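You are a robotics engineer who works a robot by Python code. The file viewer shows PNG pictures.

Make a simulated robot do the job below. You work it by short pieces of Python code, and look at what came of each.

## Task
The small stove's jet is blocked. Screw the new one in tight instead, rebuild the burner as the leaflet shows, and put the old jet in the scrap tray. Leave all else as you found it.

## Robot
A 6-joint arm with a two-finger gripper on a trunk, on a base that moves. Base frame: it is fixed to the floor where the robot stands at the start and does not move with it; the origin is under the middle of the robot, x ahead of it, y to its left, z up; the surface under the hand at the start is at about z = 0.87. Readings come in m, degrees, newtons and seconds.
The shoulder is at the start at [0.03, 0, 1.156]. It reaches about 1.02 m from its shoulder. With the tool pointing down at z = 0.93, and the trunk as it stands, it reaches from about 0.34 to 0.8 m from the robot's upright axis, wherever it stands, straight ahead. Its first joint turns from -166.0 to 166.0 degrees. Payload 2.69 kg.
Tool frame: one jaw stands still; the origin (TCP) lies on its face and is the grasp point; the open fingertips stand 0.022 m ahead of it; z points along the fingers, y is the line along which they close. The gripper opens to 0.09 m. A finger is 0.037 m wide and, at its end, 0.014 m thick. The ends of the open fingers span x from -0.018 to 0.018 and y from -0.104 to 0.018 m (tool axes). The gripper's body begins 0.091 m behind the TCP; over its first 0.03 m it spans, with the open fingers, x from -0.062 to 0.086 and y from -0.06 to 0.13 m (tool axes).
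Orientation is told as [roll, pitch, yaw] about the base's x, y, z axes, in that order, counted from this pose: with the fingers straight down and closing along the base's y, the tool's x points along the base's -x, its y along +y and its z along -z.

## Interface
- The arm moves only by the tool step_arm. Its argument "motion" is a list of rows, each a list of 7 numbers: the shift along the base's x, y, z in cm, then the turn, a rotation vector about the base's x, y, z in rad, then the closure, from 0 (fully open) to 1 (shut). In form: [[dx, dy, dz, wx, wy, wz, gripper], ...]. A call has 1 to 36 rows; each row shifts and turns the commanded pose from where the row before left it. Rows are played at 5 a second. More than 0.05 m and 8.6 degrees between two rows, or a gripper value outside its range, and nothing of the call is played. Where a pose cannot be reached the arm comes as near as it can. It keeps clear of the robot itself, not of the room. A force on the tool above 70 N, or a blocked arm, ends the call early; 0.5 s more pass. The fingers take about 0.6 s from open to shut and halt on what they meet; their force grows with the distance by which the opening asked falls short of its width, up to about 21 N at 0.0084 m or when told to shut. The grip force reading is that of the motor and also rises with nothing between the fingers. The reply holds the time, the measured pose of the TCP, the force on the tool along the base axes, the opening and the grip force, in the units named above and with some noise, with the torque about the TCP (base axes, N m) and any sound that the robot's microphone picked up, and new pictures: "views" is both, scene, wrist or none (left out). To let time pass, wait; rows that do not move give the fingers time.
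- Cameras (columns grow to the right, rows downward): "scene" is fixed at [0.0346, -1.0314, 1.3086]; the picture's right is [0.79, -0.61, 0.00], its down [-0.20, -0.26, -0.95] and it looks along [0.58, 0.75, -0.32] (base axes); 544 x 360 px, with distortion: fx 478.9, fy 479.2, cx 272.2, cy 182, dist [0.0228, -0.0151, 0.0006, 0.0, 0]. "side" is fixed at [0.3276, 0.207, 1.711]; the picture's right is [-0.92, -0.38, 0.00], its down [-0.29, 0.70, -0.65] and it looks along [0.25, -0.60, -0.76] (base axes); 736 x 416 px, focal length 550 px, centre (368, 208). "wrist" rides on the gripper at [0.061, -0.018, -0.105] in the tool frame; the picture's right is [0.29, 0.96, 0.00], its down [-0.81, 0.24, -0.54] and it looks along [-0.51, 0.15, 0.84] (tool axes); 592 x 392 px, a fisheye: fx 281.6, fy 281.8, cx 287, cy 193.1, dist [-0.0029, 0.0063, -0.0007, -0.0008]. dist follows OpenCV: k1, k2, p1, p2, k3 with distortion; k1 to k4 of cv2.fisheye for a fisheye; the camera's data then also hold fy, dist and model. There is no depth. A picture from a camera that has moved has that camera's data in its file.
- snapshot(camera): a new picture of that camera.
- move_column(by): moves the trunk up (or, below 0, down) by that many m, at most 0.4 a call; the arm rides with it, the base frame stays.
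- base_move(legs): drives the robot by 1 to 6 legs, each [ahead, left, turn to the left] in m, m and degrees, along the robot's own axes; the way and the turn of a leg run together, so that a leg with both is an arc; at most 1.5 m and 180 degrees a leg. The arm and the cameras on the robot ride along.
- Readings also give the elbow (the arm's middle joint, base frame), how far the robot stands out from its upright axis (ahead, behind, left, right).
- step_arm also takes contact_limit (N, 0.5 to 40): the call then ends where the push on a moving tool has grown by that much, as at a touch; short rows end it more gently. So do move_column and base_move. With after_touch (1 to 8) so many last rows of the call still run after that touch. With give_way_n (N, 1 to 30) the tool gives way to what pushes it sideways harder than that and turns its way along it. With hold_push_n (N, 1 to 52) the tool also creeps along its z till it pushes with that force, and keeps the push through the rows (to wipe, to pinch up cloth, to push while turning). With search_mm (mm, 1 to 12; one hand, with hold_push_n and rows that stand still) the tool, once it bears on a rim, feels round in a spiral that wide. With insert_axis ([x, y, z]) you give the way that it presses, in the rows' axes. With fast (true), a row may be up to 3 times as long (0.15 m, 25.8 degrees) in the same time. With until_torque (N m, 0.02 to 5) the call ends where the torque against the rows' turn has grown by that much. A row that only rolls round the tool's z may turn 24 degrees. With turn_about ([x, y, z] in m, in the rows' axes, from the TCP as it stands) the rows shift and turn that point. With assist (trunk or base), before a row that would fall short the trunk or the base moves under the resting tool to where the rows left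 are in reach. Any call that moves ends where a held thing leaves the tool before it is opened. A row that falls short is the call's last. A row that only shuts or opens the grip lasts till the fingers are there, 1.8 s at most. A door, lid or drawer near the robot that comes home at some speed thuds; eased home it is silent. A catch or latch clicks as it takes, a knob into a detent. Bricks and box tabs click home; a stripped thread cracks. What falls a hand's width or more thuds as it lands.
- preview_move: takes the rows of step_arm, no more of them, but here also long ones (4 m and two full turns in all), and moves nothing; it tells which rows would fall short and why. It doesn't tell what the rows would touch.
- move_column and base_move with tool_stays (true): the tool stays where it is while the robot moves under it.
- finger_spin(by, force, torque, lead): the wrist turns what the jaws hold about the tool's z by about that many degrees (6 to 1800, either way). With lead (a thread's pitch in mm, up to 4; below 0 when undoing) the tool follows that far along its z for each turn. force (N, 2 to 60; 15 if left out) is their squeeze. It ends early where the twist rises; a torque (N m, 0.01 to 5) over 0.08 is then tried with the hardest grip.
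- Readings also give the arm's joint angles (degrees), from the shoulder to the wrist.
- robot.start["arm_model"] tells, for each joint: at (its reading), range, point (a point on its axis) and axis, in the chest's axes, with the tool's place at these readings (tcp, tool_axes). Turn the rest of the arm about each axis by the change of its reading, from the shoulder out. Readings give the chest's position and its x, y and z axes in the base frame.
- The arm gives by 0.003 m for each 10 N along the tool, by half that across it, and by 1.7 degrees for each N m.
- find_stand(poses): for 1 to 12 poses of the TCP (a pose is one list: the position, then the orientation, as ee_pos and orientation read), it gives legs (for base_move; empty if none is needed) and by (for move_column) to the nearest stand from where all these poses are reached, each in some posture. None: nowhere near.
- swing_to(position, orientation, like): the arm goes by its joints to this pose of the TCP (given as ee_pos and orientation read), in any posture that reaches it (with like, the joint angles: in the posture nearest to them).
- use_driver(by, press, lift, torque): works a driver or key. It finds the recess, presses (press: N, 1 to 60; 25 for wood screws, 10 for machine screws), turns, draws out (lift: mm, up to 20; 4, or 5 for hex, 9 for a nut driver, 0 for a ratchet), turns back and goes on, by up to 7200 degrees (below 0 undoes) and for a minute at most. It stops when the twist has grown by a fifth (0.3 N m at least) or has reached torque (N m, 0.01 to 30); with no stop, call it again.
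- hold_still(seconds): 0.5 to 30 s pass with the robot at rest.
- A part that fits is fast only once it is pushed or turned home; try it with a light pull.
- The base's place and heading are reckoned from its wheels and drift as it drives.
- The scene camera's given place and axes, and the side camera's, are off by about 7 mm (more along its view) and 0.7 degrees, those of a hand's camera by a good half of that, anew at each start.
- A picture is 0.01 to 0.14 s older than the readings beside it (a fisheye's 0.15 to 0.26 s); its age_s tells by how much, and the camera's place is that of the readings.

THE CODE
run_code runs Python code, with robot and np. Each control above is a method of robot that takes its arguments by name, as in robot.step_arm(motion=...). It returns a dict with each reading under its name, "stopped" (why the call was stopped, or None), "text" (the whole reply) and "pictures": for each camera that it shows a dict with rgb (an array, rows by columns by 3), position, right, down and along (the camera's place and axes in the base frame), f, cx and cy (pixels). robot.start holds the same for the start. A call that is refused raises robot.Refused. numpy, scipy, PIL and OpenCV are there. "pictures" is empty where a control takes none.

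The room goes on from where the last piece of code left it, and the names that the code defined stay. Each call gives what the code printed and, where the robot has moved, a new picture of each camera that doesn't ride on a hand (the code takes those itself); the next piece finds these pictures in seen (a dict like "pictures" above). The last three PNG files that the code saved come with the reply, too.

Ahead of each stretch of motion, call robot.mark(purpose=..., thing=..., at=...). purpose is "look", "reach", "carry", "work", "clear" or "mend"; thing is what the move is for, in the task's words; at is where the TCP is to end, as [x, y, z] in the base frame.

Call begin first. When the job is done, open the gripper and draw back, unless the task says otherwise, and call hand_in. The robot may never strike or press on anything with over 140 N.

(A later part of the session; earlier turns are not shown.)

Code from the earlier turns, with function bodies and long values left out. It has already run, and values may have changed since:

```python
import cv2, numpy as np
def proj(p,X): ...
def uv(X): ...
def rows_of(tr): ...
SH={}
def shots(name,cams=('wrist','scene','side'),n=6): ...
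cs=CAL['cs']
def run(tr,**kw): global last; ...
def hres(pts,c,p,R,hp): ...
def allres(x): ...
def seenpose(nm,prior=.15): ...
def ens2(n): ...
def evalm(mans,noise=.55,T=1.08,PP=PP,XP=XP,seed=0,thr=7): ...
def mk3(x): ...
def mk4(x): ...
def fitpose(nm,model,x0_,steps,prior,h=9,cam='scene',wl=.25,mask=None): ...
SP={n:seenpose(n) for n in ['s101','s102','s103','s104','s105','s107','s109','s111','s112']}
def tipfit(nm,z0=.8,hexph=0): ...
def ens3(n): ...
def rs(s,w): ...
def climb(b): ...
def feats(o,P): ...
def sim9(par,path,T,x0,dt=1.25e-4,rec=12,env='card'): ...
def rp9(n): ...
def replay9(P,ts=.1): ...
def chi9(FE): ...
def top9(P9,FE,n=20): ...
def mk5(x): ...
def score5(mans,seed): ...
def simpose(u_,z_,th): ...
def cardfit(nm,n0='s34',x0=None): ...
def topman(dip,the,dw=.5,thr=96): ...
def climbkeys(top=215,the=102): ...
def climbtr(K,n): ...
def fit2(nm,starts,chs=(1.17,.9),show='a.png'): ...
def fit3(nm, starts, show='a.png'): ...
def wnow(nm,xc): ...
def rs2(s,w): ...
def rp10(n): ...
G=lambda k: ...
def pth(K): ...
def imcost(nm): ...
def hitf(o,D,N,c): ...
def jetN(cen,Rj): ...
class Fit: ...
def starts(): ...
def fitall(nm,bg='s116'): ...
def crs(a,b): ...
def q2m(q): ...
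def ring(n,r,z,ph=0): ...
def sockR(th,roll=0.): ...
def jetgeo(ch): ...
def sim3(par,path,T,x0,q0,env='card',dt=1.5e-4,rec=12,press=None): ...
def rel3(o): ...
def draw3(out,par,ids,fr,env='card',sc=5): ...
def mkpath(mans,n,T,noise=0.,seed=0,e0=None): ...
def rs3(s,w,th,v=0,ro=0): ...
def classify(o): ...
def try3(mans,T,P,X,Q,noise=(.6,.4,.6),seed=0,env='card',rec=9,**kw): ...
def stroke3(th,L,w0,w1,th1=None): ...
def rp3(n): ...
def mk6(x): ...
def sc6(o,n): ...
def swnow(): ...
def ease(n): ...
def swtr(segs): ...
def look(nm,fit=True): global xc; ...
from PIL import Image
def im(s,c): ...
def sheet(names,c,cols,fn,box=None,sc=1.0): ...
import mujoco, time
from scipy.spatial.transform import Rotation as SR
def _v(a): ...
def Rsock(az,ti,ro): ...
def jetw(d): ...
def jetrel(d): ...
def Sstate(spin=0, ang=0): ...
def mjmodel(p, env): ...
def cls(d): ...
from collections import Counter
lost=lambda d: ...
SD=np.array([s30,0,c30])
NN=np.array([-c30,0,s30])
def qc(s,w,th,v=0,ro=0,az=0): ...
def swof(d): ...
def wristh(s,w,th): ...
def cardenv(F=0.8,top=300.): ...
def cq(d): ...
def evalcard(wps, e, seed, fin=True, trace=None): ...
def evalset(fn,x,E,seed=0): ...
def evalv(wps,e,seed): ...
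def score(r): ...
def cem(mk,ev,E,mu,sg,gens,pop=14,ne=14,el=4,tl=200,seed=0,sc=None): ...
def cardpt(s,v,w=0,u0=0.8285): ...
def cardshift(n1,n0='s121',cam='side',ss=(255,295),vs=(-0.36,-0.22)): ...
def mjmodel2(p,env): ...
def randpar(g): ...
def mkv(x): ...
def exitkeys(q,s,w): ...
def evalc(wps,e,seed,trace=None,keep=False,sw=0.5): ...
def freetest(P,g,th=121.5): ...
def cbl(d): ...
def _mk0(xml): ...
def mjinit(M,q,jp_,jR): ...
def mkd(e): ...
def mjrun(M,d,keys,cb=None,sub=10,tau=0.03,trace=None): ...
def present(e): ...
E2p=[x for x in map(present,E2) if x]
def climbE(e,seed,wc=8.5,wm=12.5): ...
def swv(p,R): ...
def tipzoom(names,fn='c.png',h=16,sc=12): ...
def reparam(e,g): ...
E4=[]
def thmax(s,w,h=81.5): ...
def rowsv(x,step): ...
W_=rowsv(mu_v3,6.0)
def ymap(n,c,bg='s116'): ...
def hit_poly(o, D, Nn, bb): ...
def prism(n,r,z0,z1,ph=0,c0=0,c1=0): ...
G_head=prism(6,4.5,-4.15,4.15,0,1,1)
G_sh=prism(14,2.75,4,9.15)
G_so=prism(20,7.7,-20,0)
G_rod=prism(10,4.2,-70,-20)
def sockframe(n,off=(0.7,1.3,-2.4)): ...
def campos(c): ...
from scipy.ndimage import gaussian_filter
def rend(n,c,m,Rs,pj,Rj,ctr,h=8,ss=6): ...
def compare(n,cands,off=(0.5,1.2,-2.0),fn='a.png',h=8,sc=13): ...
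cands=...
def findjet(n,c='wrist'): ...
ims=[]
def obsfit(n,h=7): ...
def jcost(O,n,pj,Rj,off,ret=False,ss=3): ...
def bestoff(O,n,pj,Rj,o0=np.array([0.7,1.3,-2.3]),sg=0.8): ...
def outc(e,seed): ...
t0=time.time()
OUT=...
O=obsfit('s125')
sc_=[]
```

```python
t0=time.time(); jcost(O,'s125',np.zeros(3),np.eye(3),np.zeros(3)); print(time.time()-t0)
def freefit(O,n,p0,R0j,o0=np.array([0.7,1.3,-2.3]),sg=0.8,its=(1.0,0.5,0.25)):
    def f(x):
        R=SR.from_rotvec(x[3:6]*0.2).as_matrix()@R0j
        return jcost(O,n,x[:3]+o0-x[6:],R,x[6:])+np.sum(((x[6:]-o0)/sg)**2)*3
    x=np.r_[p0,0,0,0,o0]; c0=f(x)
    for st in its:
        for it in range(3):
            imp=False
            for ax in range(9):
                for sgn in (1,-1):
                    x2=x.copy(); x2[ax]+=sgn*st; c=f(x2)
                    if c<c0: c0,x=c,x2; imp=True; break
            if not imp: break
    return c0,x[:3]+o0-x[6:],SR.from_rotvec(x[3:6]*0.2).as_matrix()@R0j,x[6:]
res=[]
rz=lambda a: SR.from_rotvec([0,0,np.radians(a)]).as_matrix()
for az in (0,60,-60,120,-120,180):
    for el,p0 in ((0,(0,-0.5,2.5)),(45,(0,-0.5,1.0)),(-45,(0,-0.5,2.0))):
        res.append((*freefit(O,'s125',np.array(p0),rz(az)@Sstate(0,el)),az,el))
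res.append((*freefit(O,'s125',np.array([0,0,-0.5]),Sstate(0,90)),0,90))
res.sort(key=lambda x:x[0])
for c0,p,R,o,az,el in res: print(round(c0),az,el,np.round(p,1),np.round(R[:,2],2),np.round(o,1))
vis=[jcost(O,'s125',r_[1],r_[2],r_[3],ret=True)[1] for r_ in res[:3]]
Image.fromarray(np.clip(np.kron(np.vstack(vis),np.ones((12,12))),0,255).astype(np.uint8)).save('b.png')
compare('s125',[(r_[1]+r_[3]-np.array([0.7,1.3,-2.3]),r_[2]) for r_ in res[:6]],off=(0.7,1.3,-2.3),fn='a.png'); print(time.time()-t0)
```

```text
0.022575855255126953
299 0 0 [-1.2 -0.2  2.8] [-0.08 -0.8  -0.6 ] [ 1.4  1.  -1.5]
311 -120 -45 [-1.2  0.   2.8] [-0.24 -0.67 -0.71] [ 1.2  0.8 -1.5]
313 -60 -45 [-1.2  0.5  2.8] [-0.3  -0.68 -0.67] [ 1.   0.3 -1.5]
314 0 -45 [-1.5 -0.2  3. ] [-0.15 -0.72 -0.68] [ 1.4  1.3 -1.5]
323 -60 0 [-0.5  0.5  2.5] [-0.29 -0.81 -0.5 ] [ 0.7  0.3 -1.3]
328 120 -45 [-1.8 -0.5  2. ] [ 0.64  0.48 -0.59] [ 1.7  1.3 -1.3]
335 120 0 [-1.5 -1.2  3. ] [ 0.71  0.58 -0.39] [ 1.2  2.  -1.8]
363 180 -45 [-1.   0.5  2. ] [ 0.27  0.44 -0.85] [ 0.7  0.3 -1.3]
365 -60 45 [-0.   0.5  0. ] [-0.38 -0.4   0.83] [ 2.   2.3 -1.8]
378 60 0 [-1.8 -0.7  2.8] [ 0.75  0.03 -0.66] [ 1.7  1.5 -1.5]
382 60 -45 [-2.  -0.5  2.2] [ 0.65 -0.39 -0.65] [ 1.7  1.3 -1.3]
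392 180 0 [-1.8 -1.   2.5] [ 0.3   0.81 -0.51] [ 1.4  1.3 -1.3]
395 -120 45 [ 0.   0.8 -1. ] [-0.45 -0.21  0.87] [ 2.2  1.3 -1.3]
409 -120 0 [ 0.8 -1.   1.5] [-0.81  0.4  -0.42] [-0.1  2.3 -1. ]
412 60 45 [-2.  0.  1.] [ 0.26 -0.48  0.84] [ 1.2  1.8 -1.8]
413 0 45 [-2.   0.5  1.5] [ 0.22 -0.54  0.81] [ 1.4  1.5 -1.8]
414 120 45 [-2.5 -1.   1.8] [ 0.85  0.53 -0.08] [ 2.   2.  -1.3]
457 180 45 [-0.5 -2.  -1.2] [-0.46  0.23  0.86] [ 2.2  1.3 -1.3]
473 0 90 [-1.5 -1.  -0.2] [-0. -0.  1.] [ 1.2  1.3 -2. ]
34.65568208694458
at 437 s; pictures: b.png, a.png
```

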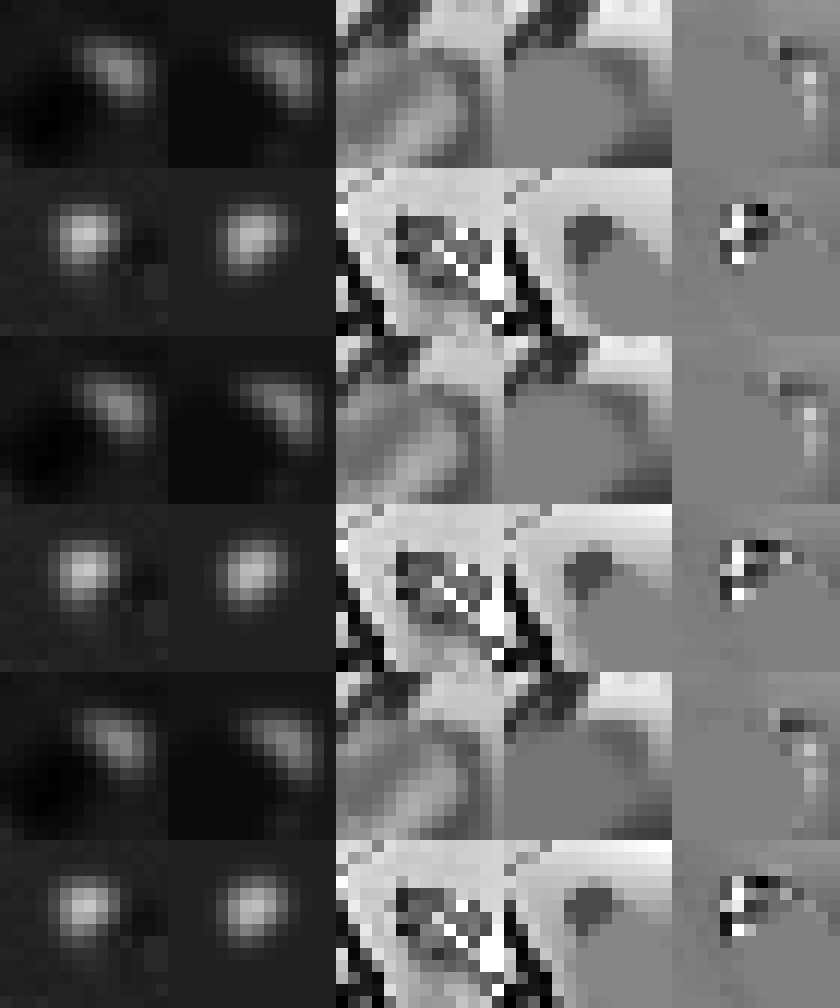

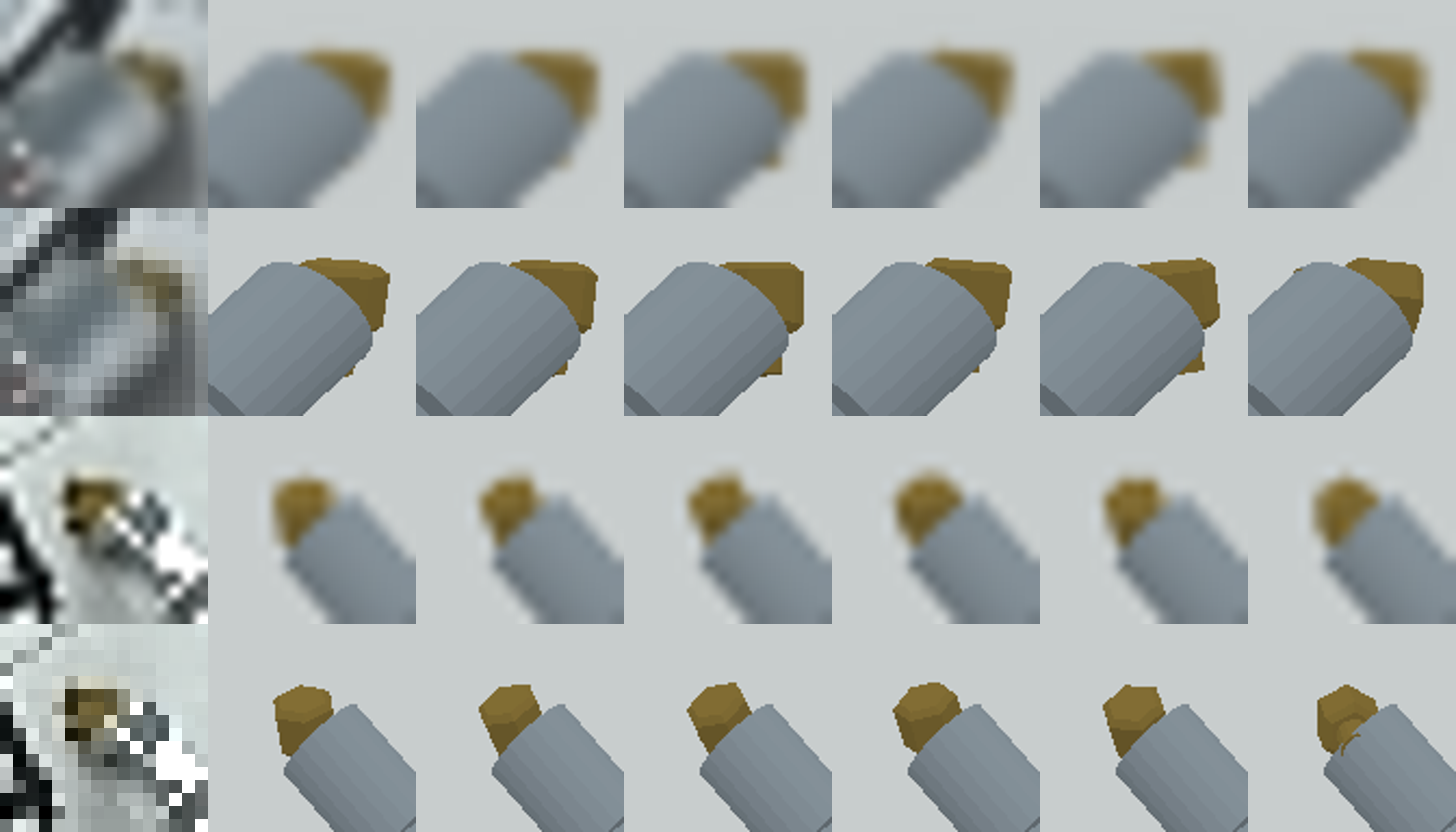

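```python
good=[OUT[x[1]][1] for x in sc_ if x[0]<545]; print(len(good))
rest=[OUT[x[1]][1] for x in sc_ if x[0]>=545][::3]
def exit2(x,e,seed,ret=False):
    g=np.random.default_rng(seed); d=mkd(e); q=cq(d); s,w=q[:3]@SD,q[:3]@NN; v,ro=q[1],q[5]; ew=g.normal()*0.4
    dw1,dw2,sp=x
    K=[(0.3,qc(s+3,w+dw1+ew,124.5,v,ro)),(32/sp,qc(295,w+dw2+ew,131,v,ro)),(0.25,qc(303,w+dw2+8,133,v,ro)),(0.3,qc(325,40,139,v,ro)),(0.9,qc(420,140,165,v,ro)),(0.5,qc(420,140,165,v,ro))]
    ok=mjrun(e[1],d,K,cb=lost); c=cls(d) if ok else 'X'
    return (c,(e[0],e[1],d.qpos.copy(),d.ctrl.copy())) if ret else c
for x in ([3,6,40],[1,3,40],[0,0,40],[-1,-1,40],[-2,-2,40],[-2,3,40],[-2,-2,80],[0,6,80]):
    print(x,Counter(evalset(exit2,x,good*2)),Counter(evalset(exit2,x,rest)))
```

```text
34
[3, 6, 40] Counter({'N': 38, 'X': 16, 'H': 8, 'P': 6}) Counter({'X': 17, 'N': 10, 'H': 6, 'P': 2})
[1, 3, 40] Counter({'N': 36, 'H': 21, 'X': 6, 'P': 4, 'S': 1}) Counter({'N': 12, 'X': 11, 'H': 6, 'S': 5, 'P': 1})
[0, 0, 40] Counter({'N': 32, 'H': 26, 'S': 7, 'X': 3}) Counter({'N': 12, 'S': 8, 'H': 6, 'X': 5, 'P': 4})
[-1, -1, 40] Counter({'N': 31, 'H': 27, 'S': 9, 'X': 1}) Counter({'N': 13, 'S': 8, 'H': 7, 'P': 4, 'X': 3})
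[-2, -2, 40] Counter({'N': 31, 'H': 27, 'S': 8, 'X': 2}) Counter({'N': 13, 'S': 8, 'H': 6, 'P': 6, 'X': 2})
[-2, 3, 40] Counter({'N': 30, 'H': 28, 'S': 8, 'X': 2}) Counter({'N': 13, 'S': 7, 'H': 6, 'P': 5, 'X': 4})
[-2, -2, 80] Counter({'N': 30, 'H': 28, 'S': 8, 'X': 2}) Counter({'N': 14, 'S': 8, 'H': 6, 'P': 4, 'X': 3})
[0, 6, 80] Counter({'N': 32, 'H': 30, 'S': 4, 'X': 2}) Counter({'N': 12, 'H': 9, 'X': 7, 'S': 4, 'P': 3})
at 437 s; pictures: none, as the robot has not moved
```

```python
rr=evalset(lambda x,e,s: exit2(x,e,s,True),[-1,-1,40],good*2+rest)
FA=[b for a,b in rr if a in 'HPS']; print(Counter(a for a,b in rr))
for a,b in [x for x in rr if x[0] in 'HP'][:14]:
    p,R=jetrel(mkd(b)); print(a,np.round(p,1),np.round(R[:,2],2),round(b[0]['ms'],2),round(b[0]['af'],1),b[0]['ct'])
def freeman(x,e,seed):
    d=mkd(e); q=cq(d); c0=cls(d); K=[]
    for T,th,ro,dz in x: K.append((T,[q[0],q[1],q[2]+dz,0,th,q[5]+ro]))
    K.append((0.4,K[-1][1]))
    return c0+(cls(d) if mjrun(e[1],d,K,cb=lost) else 'X')
for nm,x in {'180':[(0.6,180,0,0)],
  'roll150':[(0.4,150,0,0),(2,150,180,0),(0.4,165,180,0)],
  'roll140':[(0.4,140,0,0),(2,140,180,0),(0.4,165,180,0)],
  'roll130':[(1.5,165,180,0),(1,130,180,0),(0.7,165,180,0)],
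  'roll120':[(1.5,165,180,0),(1,120,180,0),(0.7,165,180,0)],
  'roll110':[(1.5,165,180,0),(1,110,180,0),(0.7,165,180,0)],
  'bounce':[(0.2,165,0,-100),(0.2,165,0,0),(0.2,165,0,-100),(0.2,165,0,0)]}.items():
    print(nm,sorted(Counter(evalset(freeman,x,FA)).items()))
```

```text
Counter({'N': 44, 'H': 33, 'S': 17, 'P': 5, 'X': 4})
H [-0.1 -0.3 -0.1] [-0.29 -0.33  0.9 ] 1.44 10.7 0.5
H [-0.3 -0.3  0.9] [-0.06 -0.53  0.84] 1.28 10.0 1.0
H [-0.2 -0.5  1.4] [-0.13 -0.49  0.86] 1.31 9.9 1.0
H [ 0.2 -0.5  1.3] [ 0.05 -0.53  0.84] 1.26 10.2 1.0
H [-0.5 -0.3  0.5] [ 0.01 -0.63  0.78] 1.2 10.6 0.5
H [-0.1 -0.3  0.4] [ 0.18 -0.43  0.88] 1.28 10.0 1.0
H [-0.1 -0.5  1. ] [-0.14 -0.57  0.81] 1.27 10.4 0.5
H [ 0.2 -0.5  1.6] [ 0.02 -0.54  0.84] 0.94 9.9 1.0
H [-0.1 -0.5  1. ] [-0.09 -0.46  0.88] 1.42 9.7 1.0
H [-0.4 -0.2  0.7] [-0.   -0.59  0.81] 1.38 10.2 1.0
H [ 0.2 -0.5  1.3] [ 0.11 -0.46  0.88] 1.01 9.9 1.0
H [ 0.3 -0.4  1. ] [ 0.09 -0.48  0.87] 1.31 9.9 1.0
H [ 0.2 -0.6  1.4] [-0.03 -0.57  0.82] 1.26 10.2 1.0
H [-0.1 -0.2 -0.1] [-0.29 -0.33  0.9 ] 1.44 10.7 0.5
180 [('HH', 33), ('PP', 5), ('SS', 17)]
roll150 [('HH', 31), ('HN', 2), ('PP', 5), ('SS', 17)]
roll140 [('HH', 31), ('HN', 2), ('PP', 5), ('SS', 17)]
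roll130 [('HH', 33), ('PP', 5), ('SS', 17)]
roll120 [('HH', 32), ('HX', 1), ('PP', 4), ('PX', 1), ('SS', 17)]
roll110 [('HH', 27), ('HX', 6), ('PP', 4), ('PX', 1), ('SS', 13), ('SX', 4)]
bounce [('HH', 32), ('HN', 1), ('PN', 1), ('PP', 4), ('SS', 17)]
at 437 s; pictures: none, as the robot has not moved
```

```python
def nudge(x,e,seed,ret=False,upto=None):
    g=np.random.default_rng(seed); d=mkd(e); q=cq(d); s0,w=q[:3]@SD,q[:3]@NN; v,ro=q[1],q[5]; ew=g.normal()*0.5; s=s0; K=[]
    for i in range(3):
        ds,dw=x[2*i],x[2*i+1]; s=min(296,s-ds)
        K.append((max(0.2,abs(ds)/30),qc(s,w+dw+ew+g.normal()*0.3,min(131,thmax(s,9)),v+g.normal()*0.4,ro)))
    if upto: K=K[:upto]+[(0.4,K[upto-1][1])]
    else: K+=[(max(0.1,(295-s)/40),qc(295,w+x[6]+ew,131,v,ro)),(0.25,qc(303,w+x[6]+8,133,v,ro)),(0.3,qc(325,40,139,v,ro)),(0.8,qc(420,140,165,v,ro)),(0.3,qc(420,140,165,v,ro))]
    ok=mjrun(e[1],d,K,cb=lost); c=cls(d) if ok else 'X'
    return (c,(e[0],e[1],d.qpos.copy(),d.ctrl.copy())) if ret else c
sc2=lambda r: np.mean([{'N':1,'P':0.5,'H':0.4,'S':0.3,'X':-1.5}.get(a,0) for a in r])
GS=good+good+rest
for x in ([0,-3,0,-3,0,-2,-1],[3,-2,5,-3,0,-2,-1],[5,0,5,-2,-3,-3,-1],[5,-3,10,-3,0,-3,-2],[10,0,10,0,0,-2,-1],[5,-2,5,0,5,-2,-1]):
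    print(x,Counter(evalset(nudge,x,good)),Counter(evalset(nudge,x,rest)))
mu_n,sg_n=cem(lambda x:x,nudge,GS,[4,-2,5,-2,2,-2,-1],[4,1.3,4,1.3,5,1.3,1.3],12,pop=12,ne=20,tl=170,seed=5,sc=sc2)
print(Counter(evalset(nudge,mu_n,good*2,seed=3)),Counter(evalset(nudge,mu_n,rest,seed=3)))
```

```text
[0, -3, 0, -3, 0, -2, -1] Counter({'N': 16, 'H': 13, 'S': 4, 'P': 1}) Counter({'N': 13, 'S': 7, 'H': 5, 'P': 5, 'X': 4, 'U': 1})
[3, -2, 5, -3, 0, -2, -1] Counter({'N': 17, 'X': 9, 'H': 6, 'L': 1, 'P': 1}) Counter({'N': 13, 'X': 12, 'H': 4, 'P': 3, 'S': 3})
[5, 0, 5, -2, -3, -3, -1] Counter({'N': 26, 'H': 7, 'P': 1}) Counter({'N': 16, 'H': 8, 'X': 7, 'P': 4})
[5, -3, 10, -3, 0, -3, -2] Counter({'N': 17, 'X': 10, 'H': 5, 'L': 1, 'P': 1}) Counter({'X': 11, 'N': 11, 'H': 6, 'P': 3, 'S': 2, 'U': 2})
[10, 0, 10, 0, 0, -2, -1] Counter({'N': 26, 'H': 6, 'P': 1, 'X': 1}) Counter({'N': 16, 'P': 9, 'H': 5, 'X': 4, 'S': 1})
[5, -2, 5, 0, 5, -2, -1] Counter({'N': 22, 'H': 6, 'X': 5, 'P': 1}) Counter({'X': 12, 'N': 12, 'H': 8, 'P': 3})
0 0.55 0.63 0.84 [ 4.6 -1.6  4.  -1.9  3.8 -2.8 -1.3] 17
1 0.16 0.24 0.62 [ 7.9 -0.2  2.3 -1.9  8.3 -4.  -1.8] 32
2 0.69 0.55 0.76 [ 8.3  0.   0.7 -1.5  9.  -3.8 -2. ] 52
3 0.69 0.61 0.88 [10.4  0.7  1.6 -1.2  5.2 -4.1 -2.2] 72
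4 0.74 0.61 0.82 [11.   1.  -0.3 -1.2  7.8 -4.7 -2.2] 92
5 0.6 0.65 0.86 [12.7  1.1 -0.9 -1.2  4.2 -4.6 -2.4] 111
6 0.7 0.75 0.94 [10.6  0.7 -2.9 -1.5  6.4 -5.  -2.5] 131
7 0.77 0.72 0.84 [12.7 -0.1 -5.1 -1.2  6.2 -4.6 -2.4] 148
8 0.67 0.66 0.86 [12.2 -0.  -1.7 -1.4 -0.1 -4.6 -2.3] 167
9 0.74 0.57 0.74 [13.4 -0.1 -2.5 -1.5 -1.2 -4.4 -2.4] 186
Counter({'N': 49, 'H': 11, 'P': 5, 'S': 2, 'X': 1}) Counter({'N': 18, 'H': 8, 'P': 5, 'X': 3, 'L': 1})
at 437 s; pictures: none, as the robot has not moved
```

```python
def wallify(e):
    P=dict(e[0]); M=mjmodel2(P,('','<geom type="box" size="0.01 0.2 0.3" pos="0.01 0 0" class="e"/>')); d0=mkd(e); p,R=jetrel(d0); q=[-30,0,0,0,160,cq(d0)[5]]; Rs=Rsock(*q[3:])
    d=mjinit(M,q,np.array(q[:3])+Rs@p,Rs@R); mjrun(M,d,[(0.1,q)]); return (P,M,d.qpos.copy(),d.ctrl.copy())
EW=[wallify(e) for e in FA]+[wallify(e) for e in E2p[:20]]
print(Counter(cls(mkd(e)) for e in EW))
def wallman(x,e,seed,sw=0.6):
    g=np.random.default_rng(seed); d=mkd(e); ro=cq(d)[5]; c0=cls(d); th=x[0]; ew=g.normal()*sw; z=0
    K=[(0.3,[-16,0,0,0,th,ro]),(0.3,[-(x[1]+ew),0,0,0,th,ro])]
    for i in range(3):
        dz,w=x[2+2*i],x[3+2*i]; z-=dz; K.append((max(0.2,abs(dz)/30),[-(w+ew+g.normal()*0.3),g.normal()*0.4,z,0,th,ro]))
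    K+=[(0.3,[-25,0,z,0,th,ro]),(0.3,[-25,0,z,0,th,ro])]
    return cls(d) if mjrun(e[1],d,K,cb=lost) else 'X'
for x in ([160,9.5,8,10.5,8,10,10,7.3],[150,9.5,8,10.5,8,10,10,7.0],[160,9,5,9,10,8,10,7],[165,9.5,8,10.5,8,10,10,7.3]):
    print(x,Counter(evalset(wallman,x,EW)))
mu_w,sg_w=cem(lambda x:x,wallman,EW,[155,9.5,8,10.5,8,10,10,7.0],[5,0.8,3,0.8,3,0.8,4,0.8],12,pop=12,ne=20,tl=150,seed=6,sc=sc2)
r=evalset(wallman,mu_w,EW,seed=4); print(Counter(cls(mkd(e))+a for e,a in zip(EW,r)))
```

```text
Counter({'S': 37, 'H': 33, 'P': 5})
[160, 9.5, 8, 10.5, 8, 10, 10, 7.3] Counter({'H': 23, 'N': 23, 'S': 23, 'P': 6})
[150, 9.5, 8, 10.5, 8, 10, 10, 7.0] Counter({'N': 26, 'H': 25, 'P': 10, 'S': 9, 'X': 5})
[160, 9, 5, 9, 10, 8, 10, 7] Counter({'N': 26, 'S': 25, 'H': 18, 'P': 6})
[165, 9.5, 8, 10.5, 8, 10, 10, 7.3] Counter({'S': 27, 'H': 25, 'N': 18, 'P': 5})
0 0.59 0.6 0.68 [153.7   9.5   9.9  10.3   6.1   9.9  10.    7.3] 8
1 0.57 0.52 0.57 [154.9   9.7  10.   10.1   5.2   9.9   9.8   7. ] 16
2 0.63 0.62 0.69 [152.8  10.1  11.3   9.9   3.8   9.7  11.9   7.2] 26
3 0.49 0.45 0.57 [154.    9.9  12.    9.9   3.9   9.6  11.2   6.8] 40
4 0.56 0.58 0.66 [152.7   9.7  12.3  10.3   2.5  10.2   9.9   6.6] 50
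5 0.64 0.57 0.69 [153.1   9.6  12.8  10.3   2.5  10.2   8.    6.3] 60
6 0.46 0.42 0.54 [154.4   9.7  14.1  10.2   4.   10.4   8.2   6.1] 74
7 0.57 0.57 0.64 [154.2   9.8  15.5  10.3   3.9   9.7   8.2   6.2] 91
8 0.61 0.59 0.66 [154.9   9.9  15.8  10.5   2.6   9.5   8.2   5.9] 101
9 0.74 0.69 0.76 [155.    9.8  15.4  10.6   2.8   9.6   7.6   5.6] 111
10 0.59 0.55 0.6 [155.5   9.9  16.6  10.5   3.2   9.3   6.8   5.6] 121
11 0.54 0.54 0.61 [154.4  10.1  16.4  10.5   4.6   9.    7.3   5.8] 133
Counter({'SH': 26, 'HN': 24, 'SS': 11, 'HH': 6, 'PP': 5, 'HP': 3})
at 437 s; pictures: none, as the robot has not moved
```

```python
t0=time.time()
for x in (mu_n,[13,0,0,-2.5,0,-2.5,-2.3],[13,0,0,-4,0,-4,-2.3],[13,0.8,4,-1,0,-3,-2.3],[18,0,0,-1,0,-3.5,-2.3],[8,0,4,-1.5,-2,-3.5,-2.3],[-36,-1,13,0,0,-4,-2.3],[-36,-1,20,0,0,-4,-2.3],[13,0,0,-4,0,-4,-3.5]):
    print(np.round(x,1),sorted(Counter(evalset(nudge,x,good*3,seed=13)).items()),sorted(Counter(evalset(nudge,x,rest,seed=13)).items()),round(time.time()-t0))
```

```text
[13.4 -0.1 -2.5 -1.5 -1.2 -4.4 -2.4] [('H', 23), ('N', 70), ('P', 4), ('S', 1), ('X', 4)] [('H', 3), ('N', 17), ('P', 8), ('S', 1), ('X', 6)] 18
[13.   0.   0.  -2.5  0.  -2.5 -2.3] [('H', 18), ('N', 72), ('P', 6), ('S', 1), ('X', 5)] [('H', 4), ('L', 1), ('N', 16), ('P', 9), ('S', 1), ('X', 4)] 34
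[13.   0.   0.  -4.   0.  -4.  -2.3] [('H', 18), ('N', 75), ('P', 6), ('S', 1), ('X', 2)] [('H', 3), ('N', 16), ('P', 8), ('S', 1), ('X', 7)] 49
[13.   0.8  4.  -1.   0.  -3.  -2.3] [('H', 22), ('N', 70), ('P', 6), ('X', 4)] [('H', 2), ('N', 16), ('P', 8), ('X', 9)] 61
[18.   0.   0.  -1.   0.  -3.5 -2.3] [('H', 21), ('N', 73), ('P', 5), ('X', 3)] [('H', 3), ('N', 17), ('P', 5), ('S', 1), ('X', 9)] 74
[ 8.   0.   4.  -1.5 -2.  -3.5 -2.3] [('H', 13), ('N', 76), ('P', 9), ('X', 4)] [('H', 5), ('L', 1), ('N', 17), ('P', 5), ('X', 7)] 84
[-36.   -1.   13.    0.    0.   -4.   -2.3] [('H', 18), ('N', 76), ('S', 4), ('X', 4)] [('H', 8), ('N', 17), ('P', 3), ('S', 2), ('X', 5)] 94
[-36.   -1.   20.    0.    0.   -4.   -2.3] [('H', 17), ('N', 79), ('P', 2), ('S', 1), ('U', 1), ('X', 2)] [('H', 6), ('N', 19), ('P', 4), ('X', 6)] 106
[13.   0.   0.  -4.   0.  -4.  -3.5] [('H', 17), ('N', 74), ('P', 8), ('S', 1), ('X', 2)] [('H', 3), ('N', 17), ('P', 8), ('S', 1), ('X', 6)] 118
at 437 s; pictures: none, as the robot has not moved
```

```python
s_,w_,th_,_=swnow()
tr=swtr([(1,s_-6.5,w_,thmax(s_+4-6.5,9)),(1,s_-13,w_,thmax(s_+4-13,9))])
for t in tr: a=swv(t[0],t[1]); print(a, round(wristh(a[0],a[1],a[3]),1))
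print(robot.preview_move(motion=rows_of(tr))['text'])
robot.mark(purpose='mend',thing='new jet',at=[float(x) for x in tr[-1][0]])
r=run(tr); shots('s126'); SP['s126']=seenpose('s126')
print(cardshift('s126'),cardshift('s126',cam='scene'))
tipzoom(['s121','s125','s126'],h=16,sc=14)
compare('s126',cands,off=(0.7,1.3,-2.3),fn='a.png')
```

```text
[ 253.3    8.5 -496.   122.6] 81.2
[ 246.8    8.5 -496.   121.2] 81.1
every row is in reach
t 437.8 pos [0.7113, -0.6807, 1.044] ori [121.0, 0.4, -103.6] F [-0.1, 0.4, -1.4] T [0.01, 0.0, -0.03] gap 0.0171 gf 21.3 J [43.8, 79.2, 0.0, 62.4, 154.4, 87.0, -71.4] stop None
   > joints allow a turn about the tool's z of: [240.0, -100.0]
   cmd [ 0.714  -0.6826  1.0453] [ 121.1542    0.     -103.7   ] err mm [-2.6816  1.9192 -1.2693]
s126 n [23, 20] seen-cmd uvz [-1.   0.   0.9] rms 0.30
(array([0.01, 0.01], dtype=float32), -0.04, array([-0.29,  0.07])) (array([-0.03,  0.01], dtype=float32), -0.05, array([0.31, 0.21]))
at 438 s; pictures: scene, side, c.png, a.png
```

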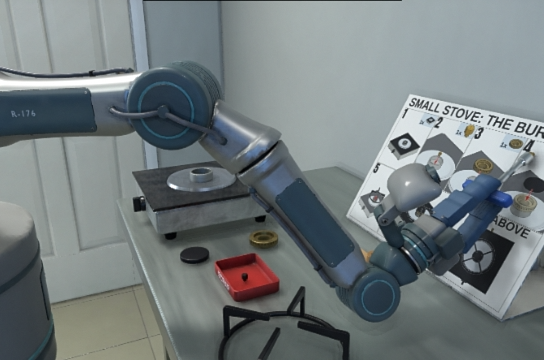

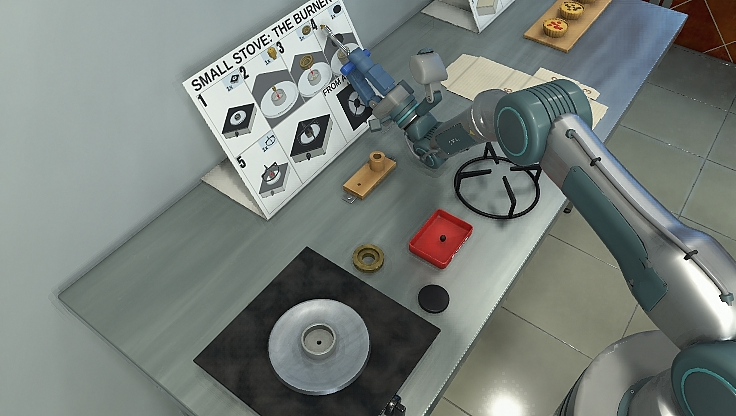

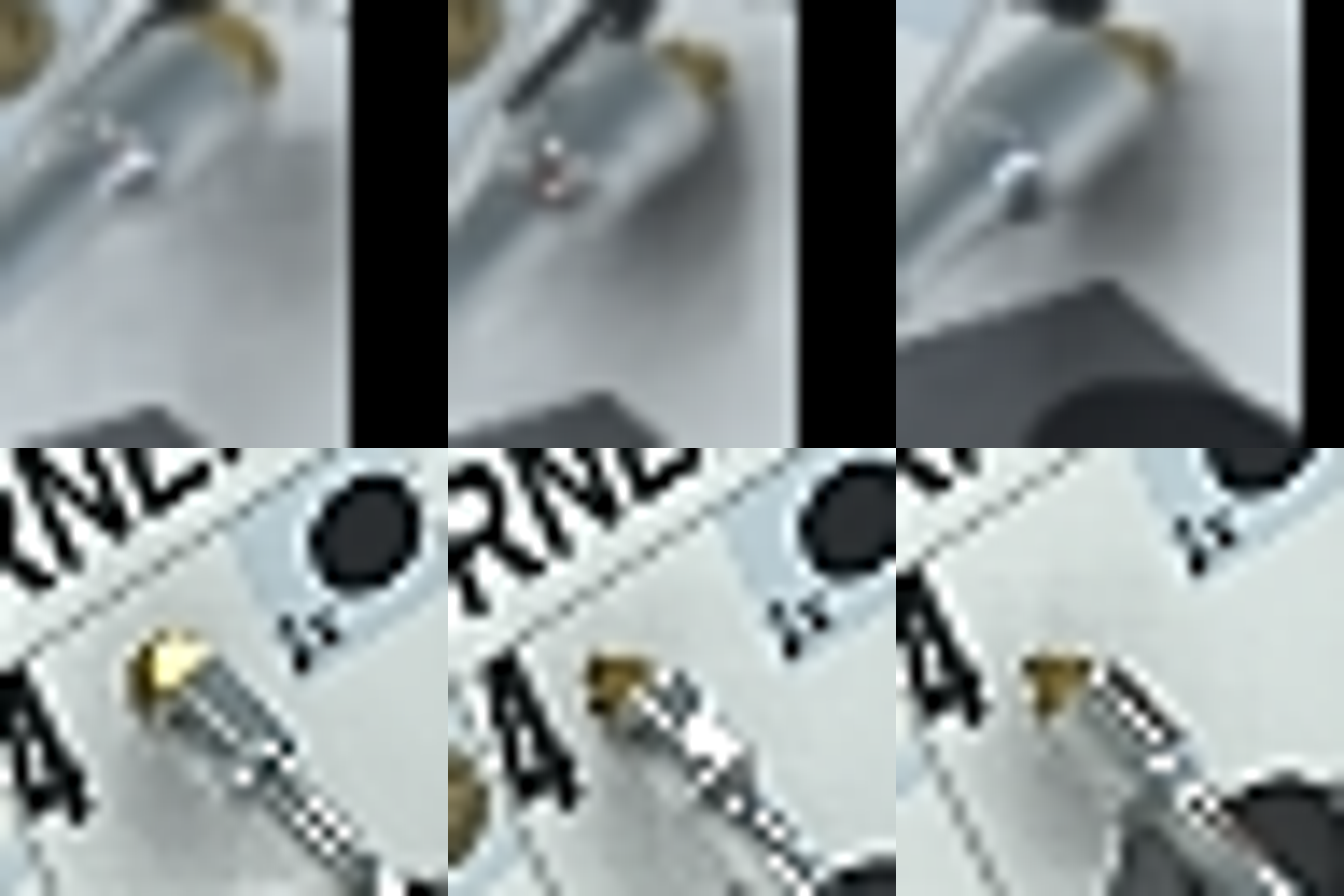

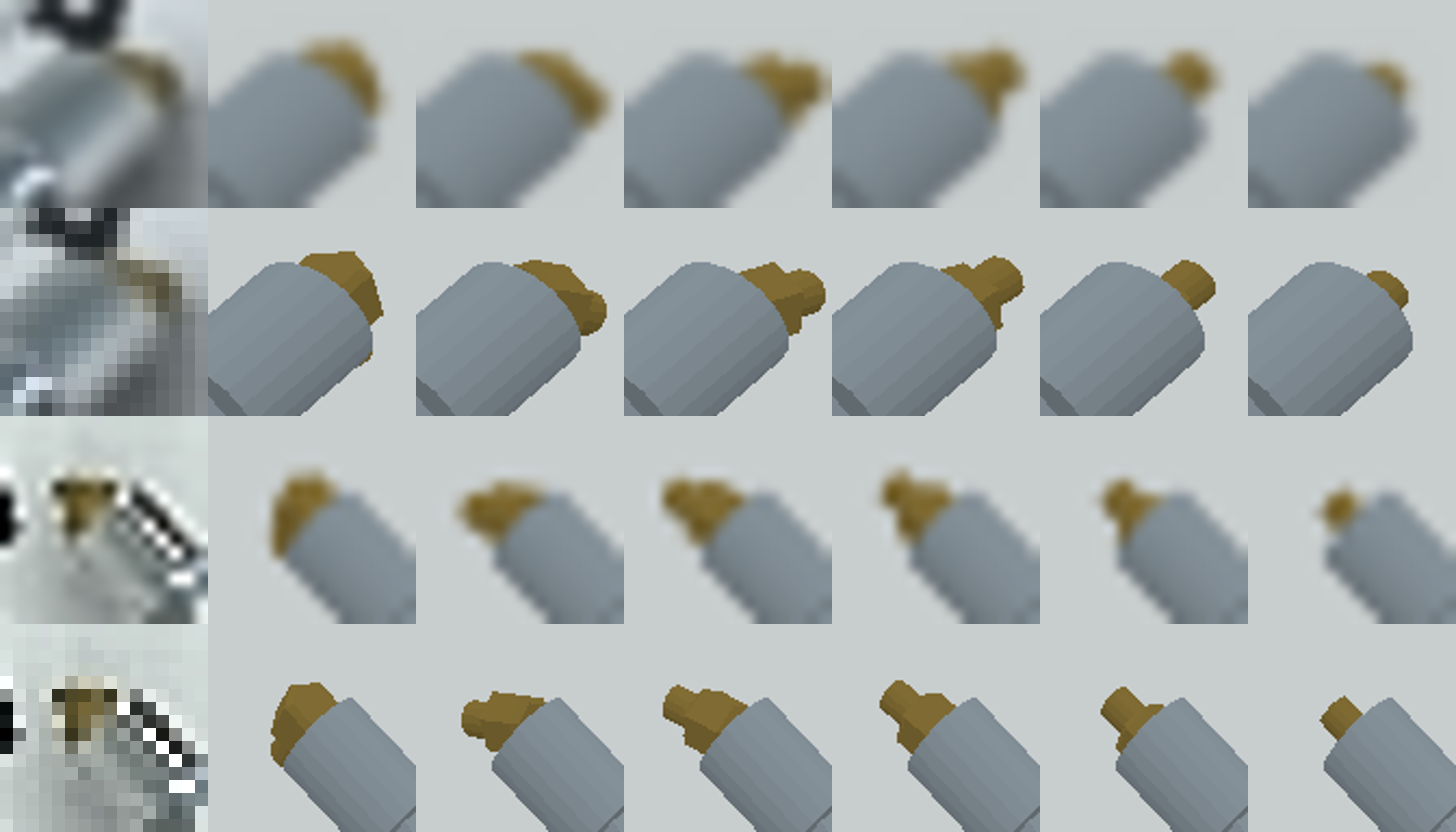

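```python
O2=obsfit('s126'); t0=time.time()
for p0,el in (((0,-0.5,0.8),60),((0,-0.5,1.5),45),((0,-0.3,-0.5),80)):
    c0,p,R,o=freefit(O2,'s126',np.array(p0),Sstate(0,el)); print(round(c0),np.round(p,1),np.round(R[:,2],2),np.round(o,1))
def step2(e,seed):
    g=np.random.default_rng(seed); d=mkd(e); q=cq(d); s0,w=q[:3]@SD,q[:3]@NN; v,ro=q[1],q[5]; ew=g.normal()*0.3+0.2
    k=qc(s0-13,w+ew,121,v,ro); mjrun(e[1],d,[(0.4,k),(0.5,k)],cb=lost); return cls(d),(e[0],e[1],d.qpos.copy(),d.ctrl.copy())
for rep in range(3,9): OUT+=evalset(lambda x,e,s: outc(e,s),None,E4,seed=rep)
def okH(e):
    p,R=jetrel(mkd(e)); return p[2]<1.9 and -0.65<R[1,2]<-0.22 and R[2,2]>0.7 and e[2][13]<0.0003
H0=[e for a,e in OUT if a in 'HPN' and okH(e)]
H1=[e for a,e in evalset(lambda x,e,s: step2(e,s),None,H0) if okH(e)]
print(len(H0),len(H1),round(time.time()-t0))
for e in H1[:40]:
    p,R=jetrel(mkd(e)); print(np.round(p,1),np.round(R[:,2],2),round((e[3][:3]*1e3)@NN,1),{k:round(float(v),2) for k,v in e[0].items() if k in('af','lc','box','ct','cb','ms','me')},round(bestoff(O2,'s126',p,R)[0]))
```

```text
402 [-2.   1.2 -1.2] [ 0.15 -0.48  0.87] [ 1.7  2.3 -1.3]
487 [-1.   0.5  3. ] [ 0.28 -0.68  0.68] [ 1.2  1.3 -2.3]
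424 [-1.8 -0.6 -0.5] [ 0.02 -0.17  0.98] [ 2.4  1.6 -1.8]
42 29 35
[ 0.1 -0.5  1.8] [ 0.05 -0.44  0.9 ] 10.3 {'af': 9.94, 'lc': 0.0, 'box': 0.5, 'ct': 1.0, 'cb': 1.0, 'ms': 0.94, 'me': 0.95} 457
[-0.1 -0.5  1.6] [-0.07 -0.28  0.96] 9.7 {'af': 9.74, 'lc': 0.4, 'box': 0.0, 'ct': 1.0, 'cb': 1.0, 'ms': 1.42, 'me': 1.14} 477
[-0.1 -0.7  1.6] [-0.07 -0.27  0.96] 10.0 {'af': 9.86, 'lc': 0.4, 'box': 0.0, 'ct': 0.5, 'cb': 0.0, 'ms': 1.35, 'me': 0.67} 482
[ 0.1 -0.6  0.8] [ 0.19 -0.31  0.93] 10.1 {'af': 10.07, 'lc': 0.0, 'box': 0.5, 'ct': 1.0, 'cb': 1.0, 'ms': 1.43, 'me': 0.7} 504
[-0.1 -0.5  1.3] [-0.14 -0.45  0.88] 10.4 {'af': 9.95, 'lc': 0.4, 'box': 0.5, 'ct': 1.0, 'cb': 1.5, 'ms': 1.31, 'me': 0.94} 429
[-0.2 -0.5  1.8] [-0.12 -0.25  0.96] 9.8 {'af': 10.17, 'lc': 0.0, 'box': 0.5, 'ct': 1.0, 'cb': 1.0, 'ms': 1.26, 'me': 0.83} 497
[-0.2 -0.5  1. ] [-0.16 -0.34  0.93] 9.8 {'af': 10.19, 'lc': 0.4, 'box': 0.0, 'ct': 1.0, 'cb': 1.0, 'ms': 1.38, 'me': 0.52} 412
[-0.1 -0.6  1.5] [-0.12 -0.29  0.95] 9.9 {'af': 10.19, 'lc': 0.4, 'box': 0.0, 'ct': 1.0, 'cb': 1.0, 'ms': 1.38, 'me': 1.2} 466
[ 0.1 -0.5  1.4] [ 0.11 -0.3   0.95] 10.0 {'af': 9.85, 'lc': 0.0, 'box': 0.5, 'ct': 1.0, 'cb': 1.0, 'ms': 1.01, 'me': 0.92} 509
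[-0.2 -0.5  1.4] [-0.14 -0.25  0.96] 9.4 {'af': 10.6, 'lc': 0.4, 'box': 0.0, 'ct': 0.5, 'cb': 0.5, 'ms': 1.2, 'me': 1.23} 470
[ 0.2 -0.5  1.7] [ 0.12 -0.29  0.95] 10.1 {'af': 9.95, 'lc': 0.4, 'box': 0.5, 'ct': 1.0, 'cb': 1.5, 'ms': 1.31, 'me': 0.94} 512
[-0.2 -0.4  1.6] [-0.07 -0.3   0.95] 9.9 {'af': 10.19, 'lc': 0.4, 'box': 0.0, 'ct': 1.0, 'cb': 1.0, 'ms': 1.38, 'me': 1.2} 471
[-0.2 -0.5  1.2] [-0.07 -0.47  0.88] 10.2 {'af': 10.03, 'lc': 0.0, 'box': 0.0, 'ct': 1.0, 'cb': 1.0, 'ms': 1.28, 'me': 0.89} 413
[ 0.1 -0.5  1.7] [ 0.07 -0.44  0.9 ] 10.6 {'af': 10.17, 'lc': 0.0, 'box': 0.5, 'ct': 1.0, 'cb': 1.0, 'ms': 1.26, 'me': 0.83} 469
[ 0.2 -0.5  0.8] [ 0.28 -0.25  0.93] 9.1 {'af': 10.07, 'lc': 0.0, 'box': 0.5, 'ct': 1.0, 'cb': 1.0, 'ms': 1.43, 'me': 0.7} 537
[-0.1 -0.5  1.6] [-0.11 -0.41  0.91] 10.5 {'af': 9.95, 'lc': 0.4, 'box': 0.5, 'ct': 1.0, 'cb': 1.5, 'ms': 1.31, 'me': 0.94} 435
[-0.2 -0.5  0.9] [ 0.04 -0.43  0.9 ] 10.0 {'af': 10.03, 'lc': 0.0, 'box': 0.0, 'ct': 1.0, 'cb': 1.0, 'ms': 1.28, 'me': 0.89} 438
[-0.1 -0.6  1.5] [-0.12 -0.42  0.9 ] 10.8 {'af': 10.17, 'lc': 0.0, 'box': 0.5, 'ct': 1.0, 'cb': 1.0, 'ms': 1.26, 'me': 0.83} 458
[-0.1 -0.6  0.9] [-0.19 -0.38  0.91] 9.8 {'af': 10.13, 'lc': 0.0, 'box': 0.0, 'ct': 0.5, 'cb': 0.5, 'ms': 1.03, 'me': 0.73} 420
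[-0.2 -0.4  1.8] [-0.06 -0.23  0.97] 9.6 {'af': 10.19, 'lc': 0.4, 'box': 0.0, 'ct': 1.0, 'cb': 1.0, 'ms': 1.38, 'me': 0.97} 502
[ 0.1 -0.5  1.1] [ 0.11 -0.28  0.95] 9.7 {'af': 10.09, 'lc': 0.4, 'box': 0.0, 'ct': 1.0, 'cb': 1.5, 'ms': 0.84, 'me': 0.65} 521
[ 0.1 -0.5  1.6] [ 0.11 -0.22  0.97] 9.3 {'af': 10.07, 'lc': 0.0, 'box': 0.5, 'ct': 1.0, 'cb': 1.0, 'ms': 1.43, 'me': 1.14} 533
[-0.3 -0.4  1.1] [-0.19 -0.26  0.95] 9.3 {'af': 10.19, 'lc': 0.4, 'box': 0.0, 'ct': 1.0, 'cb': 1.0, 'ms': 1.38, 'me': 0.52} 442
[-0.2 -0.6  1.8] [-0.13 -0.33  0.94] 10.4 {'af': 10.47, 'lc': 0.0, 'box': 0.5, 'ct': 0.5, 'cb': 1.5, 'ms': 1.33, 'me': 0.51} 469
[ 0.2 -0.5  1.8] [ 0.13 -0.28  0.95] 9.7 {'af': 10.07, 'lc': 0.0, 'box': 0.5, 'ct': 1.0, 'cb': 1.0, 'ms': 1.43, 'me': 0.7} 525
[ 0.1 -0.5  1.8] [ 0.07 -0.25  0.97] 9.5 {'af': 9.94, 'lc': 0.0, 'box': 0.5, 'ct': 1.0, 'cb': 1.0, 'ms': 0.94, 'me': 0.95} 530
[-0.3 -0.6  1.7] [-0.19 -0.39  0.9 ] 10.7 {'af': 9.68, 'lc': 0.4, 'box': 0.5, 'ct': 1.0, 'cb': 1.0, 'ms': 1.05, 'me': 1.29} 443
[-0.1 -0.5  1.8] [-0.08 -0.26  0.96] 9.9 {'af': 10.19, 'lc': 0.4, 'box': 0.0, 'ct': 1.0, 'cb': 1.0, 'ms': 1.38, 'me': 0.97} 539
[-0.2 -0.5  1.8] [-0.08 -0.25  0.97] 9.8 {'af': 10.19, 'lc': 0.4, 'box': 0.0, 'ct': 1.0, 'cb': 1.0, 'ms': 1.38, 'me': 1.2} 512
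at 438 s; pictures: none, as the robot has not moved
```

```python
H2=[e for e in H1 if bestoff(O2,'s126',*jetrel(mkd(e)))[0]<485]; print(len(H2))
def varyE(e,g):
    P=dict(e[0]); P['F']=g.uniform(0.8,2.2); P['me']=g.uniform(0.5,1.3); P['ms']=g.uniform(0.7,1.4); P['L']=min(P['L'],g.uniform(4.0,5.4))
    M=mjmodel2(P,cardenv(P['F'],top=306)); e2=(P,M,e[2].copy(),e[3].copy()); d=mkd(e2); q=cq(d); q2=qc(q[:3]@SD,g.uniform(9.0,10.3),q[4],q[1],q[5]); mjrun(M,d,[(0.2,q2),(0.3,q2)],cb=lost)
    e3=(P,M,d.qpos.copy(),d.ctrl.copy()); return e3 if okH(e3) else None
g=np.random.default_rng(21); H3=[x for x in (varyE(e,g) for e in H2*5) if x]; print(len(H3))
t0=time.time()
for x in ([0,-4,0,-4,0,-4,-2.5],[0,-1.5,8,-1.5,0,-4,-2.5],[3,-2,5,-3,0,-4,-2.5],[0,-2,-20,-2,10,-2,-2.5],[-45,-1,12,-1,0,-4,-2.5]):
    print(np.round(x,1),sorted(Counter(evalset(nudge,x,H3,seed=13)).items()),round(time.time()-t0))
mu_n2,sg_n2=cem(lambda x:x,nudge,H3,[1,-2,4,-2.5,0,-4,-2.5],[3,1.2,4,1.2,4,1.2,1.2],10,pop=12,ne=20,tl=170,seed=7,sc=sc2)
print(Counter(evalset(nudge,mu_n2,H3,seed=3)))
```

```text
17
70
[ 0.  -4.   0.  -4.   0.  -4.  -2.5] [('H', 36), ('N', 33), ('P', 1)] 9
[ 0.  -1.5  8.  -1.5  0.  -4.  -2.5] [('H', 15), ('N', 47), ('P', 4), ('X', 4)] 15
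[ 3.  -2.   5.  -3.   0.  -4.  -2.5] [('H', 21), ('N', 42), ('P', 6), ('X', 1)] 22
[  0.   -2.  -20.   -2.   10.   -2.   -2.5] [('H', 10), ('N', 56), ('P', 3), ('X', 1)] 27
[-45.   -1.   12.   -1.    0.   -4.   -2.5] [('H', 9), ('N', 59), ('P', 2)] 34
0 0.78 0.59 0.86 [ 2.5 -1.8  2.1 -2.2  1.8 -4.5 -2.4] 22
1 0.61 0.49 0.76 [ 0.8 -1.7  3.7 -3.1  0.8 -4.3 -3.2] 44
2 0.82 0.67 0.82 [ 0.4 -1.8  3.5 -2.9  0.8 -4.8 -3.2] 61
3 0.85 0.7 0.85 [ 0.4 -1.6  4.1 -3.   0.5 -4.8 -3.2] 80
4 0.86 0.71 0.88 [-0.4 -1.6  4.6 -3.7  0.2 -5.  -3.5] 103
5 0.67 0.65 0.8 [-0.2 -1.6  5.1 -3.7 -0.  -5.7 -3.2] 125
6 0.8 0.73 0.88 [ 0.5 -1.   7.  -3.8 -0.5 -5.4 -3.1] 149
7 0.82 0.66 0.82 [ 0.1 -1.   6.6 -3.9 -1.2 -5.5 -2.7] 172
Counter({'N': 44, 'H': 19, 'X': 6, 'P': 1})
at 438 s; pictures: none, as the robot has not moved
```

```python
def nudge2(x,e,seed,ret=False,upto=None):
    g=np.random.default_rng(seed); d=mkd(e); q=cq(d); s0,w=q[:3]@SD,q[:3]@NN; v,ro=q[1],q[5]; ew=g.normal()*0.6; s=294
    K=[(0.2,qc(s0+3,w+x[0]+ew,121.5,v,ro)),(1.0,qc(s,w+x[1]+ew,131,v,ro))]
    for i in range(1,4):
        ds,dw=x[2*i],x[2*i+1]; s=min(296,s-ds)
        K.append((max(0.2,abs(ds)/30),qc(s,w+dw+ew+g.normal()*0.3,min(131,thmax(s,9)),v+g.normal()*0.4,ro)))
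    if upto: K=K[:upto]+[(0.4,K[upto-1][1])]
    else: K+=[(max(0.1,(295-s)/40),qc(295,w+x[8]+ew,131,v,ro)),(0.25,qc(303,w+x[8]+8,133,v,ro)),(0.3,qc(325,40,139,v,ro)),(0.7,qc(420,140,165,v,ro)),(0.25,qc(420,140,165,v,ro))]
    ok=mjrun(e[1],d,K,cb=lost); c=cls(d) if ok else 'X'
    return (c,(e[0],e[1],d.qpos.copy(),d.ctrl.copy())) if ret else c
t0=time.time()
mu_n3,sg_n3=cem(lambda x:x,nudge2,H3,[-1,-1.3,7,-1,7,-1,0,-3.5,-2.3],[1,1,3,1,3,1,3,1.2,1],10,pop=12,ne=20,tl=200,seed=8,sc=sc2)
print(Counter(evalset(nudge2,mu_n3,H3,seed=3)))
for u in (2,3,4,5): print(u,Counter(evalset(lambda x,e,s: nudge2(x,e,s,upto=u),mu_n3,H3,seed=3)))
```

```text
0 0.94 0.89 0.97 [-0.5 -0.8  7.6 -0.9  8.4 -1.5  0.7 -3.8 -2. ] 22
1 0.84 0.86 0.95 [ 0.4 -0.3  9.6 -1.2  7.4 -1.7  1.1 -4.3 -1.5] 45
2 0.89 0.94 1.0 [-0.  -0.3 10.1 -1.5  8.7 -1.6 -0.3 -3.7 -2.2] 64
3 0.82 0.87 1.0 [-0.2 -0.9 10.9 -1.6  8.7 -2.5  0.9 -3.3 -2. ] 81
4 0.91 0.89 0.97 [-0.6 -1.5 10.5 -1.8  8.6 -3.4  0.8 -3.3 -2.5] 98
5 1.0 0.96 1.0 [-0.2 -1.5 10.  -1.9  7.8 -3.7  0.9 -3.  -2.8] 115
6 0.94 0.82 1.0 [ 0.4 -1.4 11.7 -1.9  8.3 -4.3  1.3 -3.7 -2.6] 133
7 0.94 0.83 0.94 [ 0.2 -1.2 11.1 -1.8  8.7 -4.2  0.1 -3.7 -2.7] 154
8 0.77 0.94 1.0 [ 0.  -1.4 13.  -1.6  7.3 -3.9  0.6 -3.8 -2.6] 178
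9 0.88 0.96 1.0 [-0.  -1.5 12.9 -1.7  7.  -4.  -0.2 -4.1 -3.2] 202
Counter({'N': 64, 'H': 4, 'X': 2})
2 Counter({'H': 50, 'N': 18, 'X': 1, 'P': 1})
3 Counter({'N': 48, 'H': 11, 'P': 10, 'X': 1})
4 Counter({'N': 60, 'P': 5, 'H': 4, 'X': 1})
5 Counter({'N': 56, 'P': 9, 'H': 4, 'X': 1})
at 438 s; pictures: none, as the robot has not moved
```

```python
s_,w_,th_,_=swnow()
tr=swtr([(7,290,5.8,131)])
for t in tr: a=swv(t[0],t[1]); print(a, round(wristh(a[0],a[1],a[3]),1))
print(robot.preview_move(motion=rows_of(tr))['text'])
robot.mark(purpose='mend',thing='new jet',at=[float(x) for x in tr[-1][0]])
r=run(tr); shots('s127'); SP['s127']=seenpose('s127')
print(cardshift('s127'),cardshift('s127',cam='scene'))
tipzoom(['s124','s126','s127'],h=16,sc=14)
compare('s127',cands,off=(0.7,1.3,-2.3),fn='a.png')
```

```text
[ 249.1    8.4 -496.   121.6] 81.4
[ 255.7    8.4 -496.   123. ] 81.6
[ 265.1    8.3 -496.   125. ] 82.0
[ 275.6    8.2 -496.   127.2] 82.7
[ 285.1    8.2 -496.   129.1] 84.0
[ 291.6    8.1 -496.   130.5] 84.6
[ 294.     8.1 -496.   131. ] 84.9
every row is in reach
t 439.6 pos [0.7438, -0.6871, 1.0704] ori [130.9, 0.6, -103.6] F [-1.7, -0.3, 0.2] T [-0.03, -0.09, -0.04] gap 0.0171 gf 21.2 J [41.3, 88.0, 0.0, 42.4, 159.5, 85.2, -68.7] stop None
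   > joints allow a turn about the tool's z of: [240.0, -100.0]
   cmd [ 0.7458 -0.6904  1.0714] [ 131.     0.  -103.7] err mm [-1.9656  3.2673 -0.9561]
s127 n [24, 19] seen-cmd uvz [-0.7  1.   0.8] rms 0.36
(array([-0.01, -0.  ], dtype=float32), 0.02, array([-0.29,  0.07])) (array([ 0.02, -0.01], dtype=float32), 0.03, array([0.31, 0.21]))
at 440 s; pictures: scene, side, c.png, a.png
```

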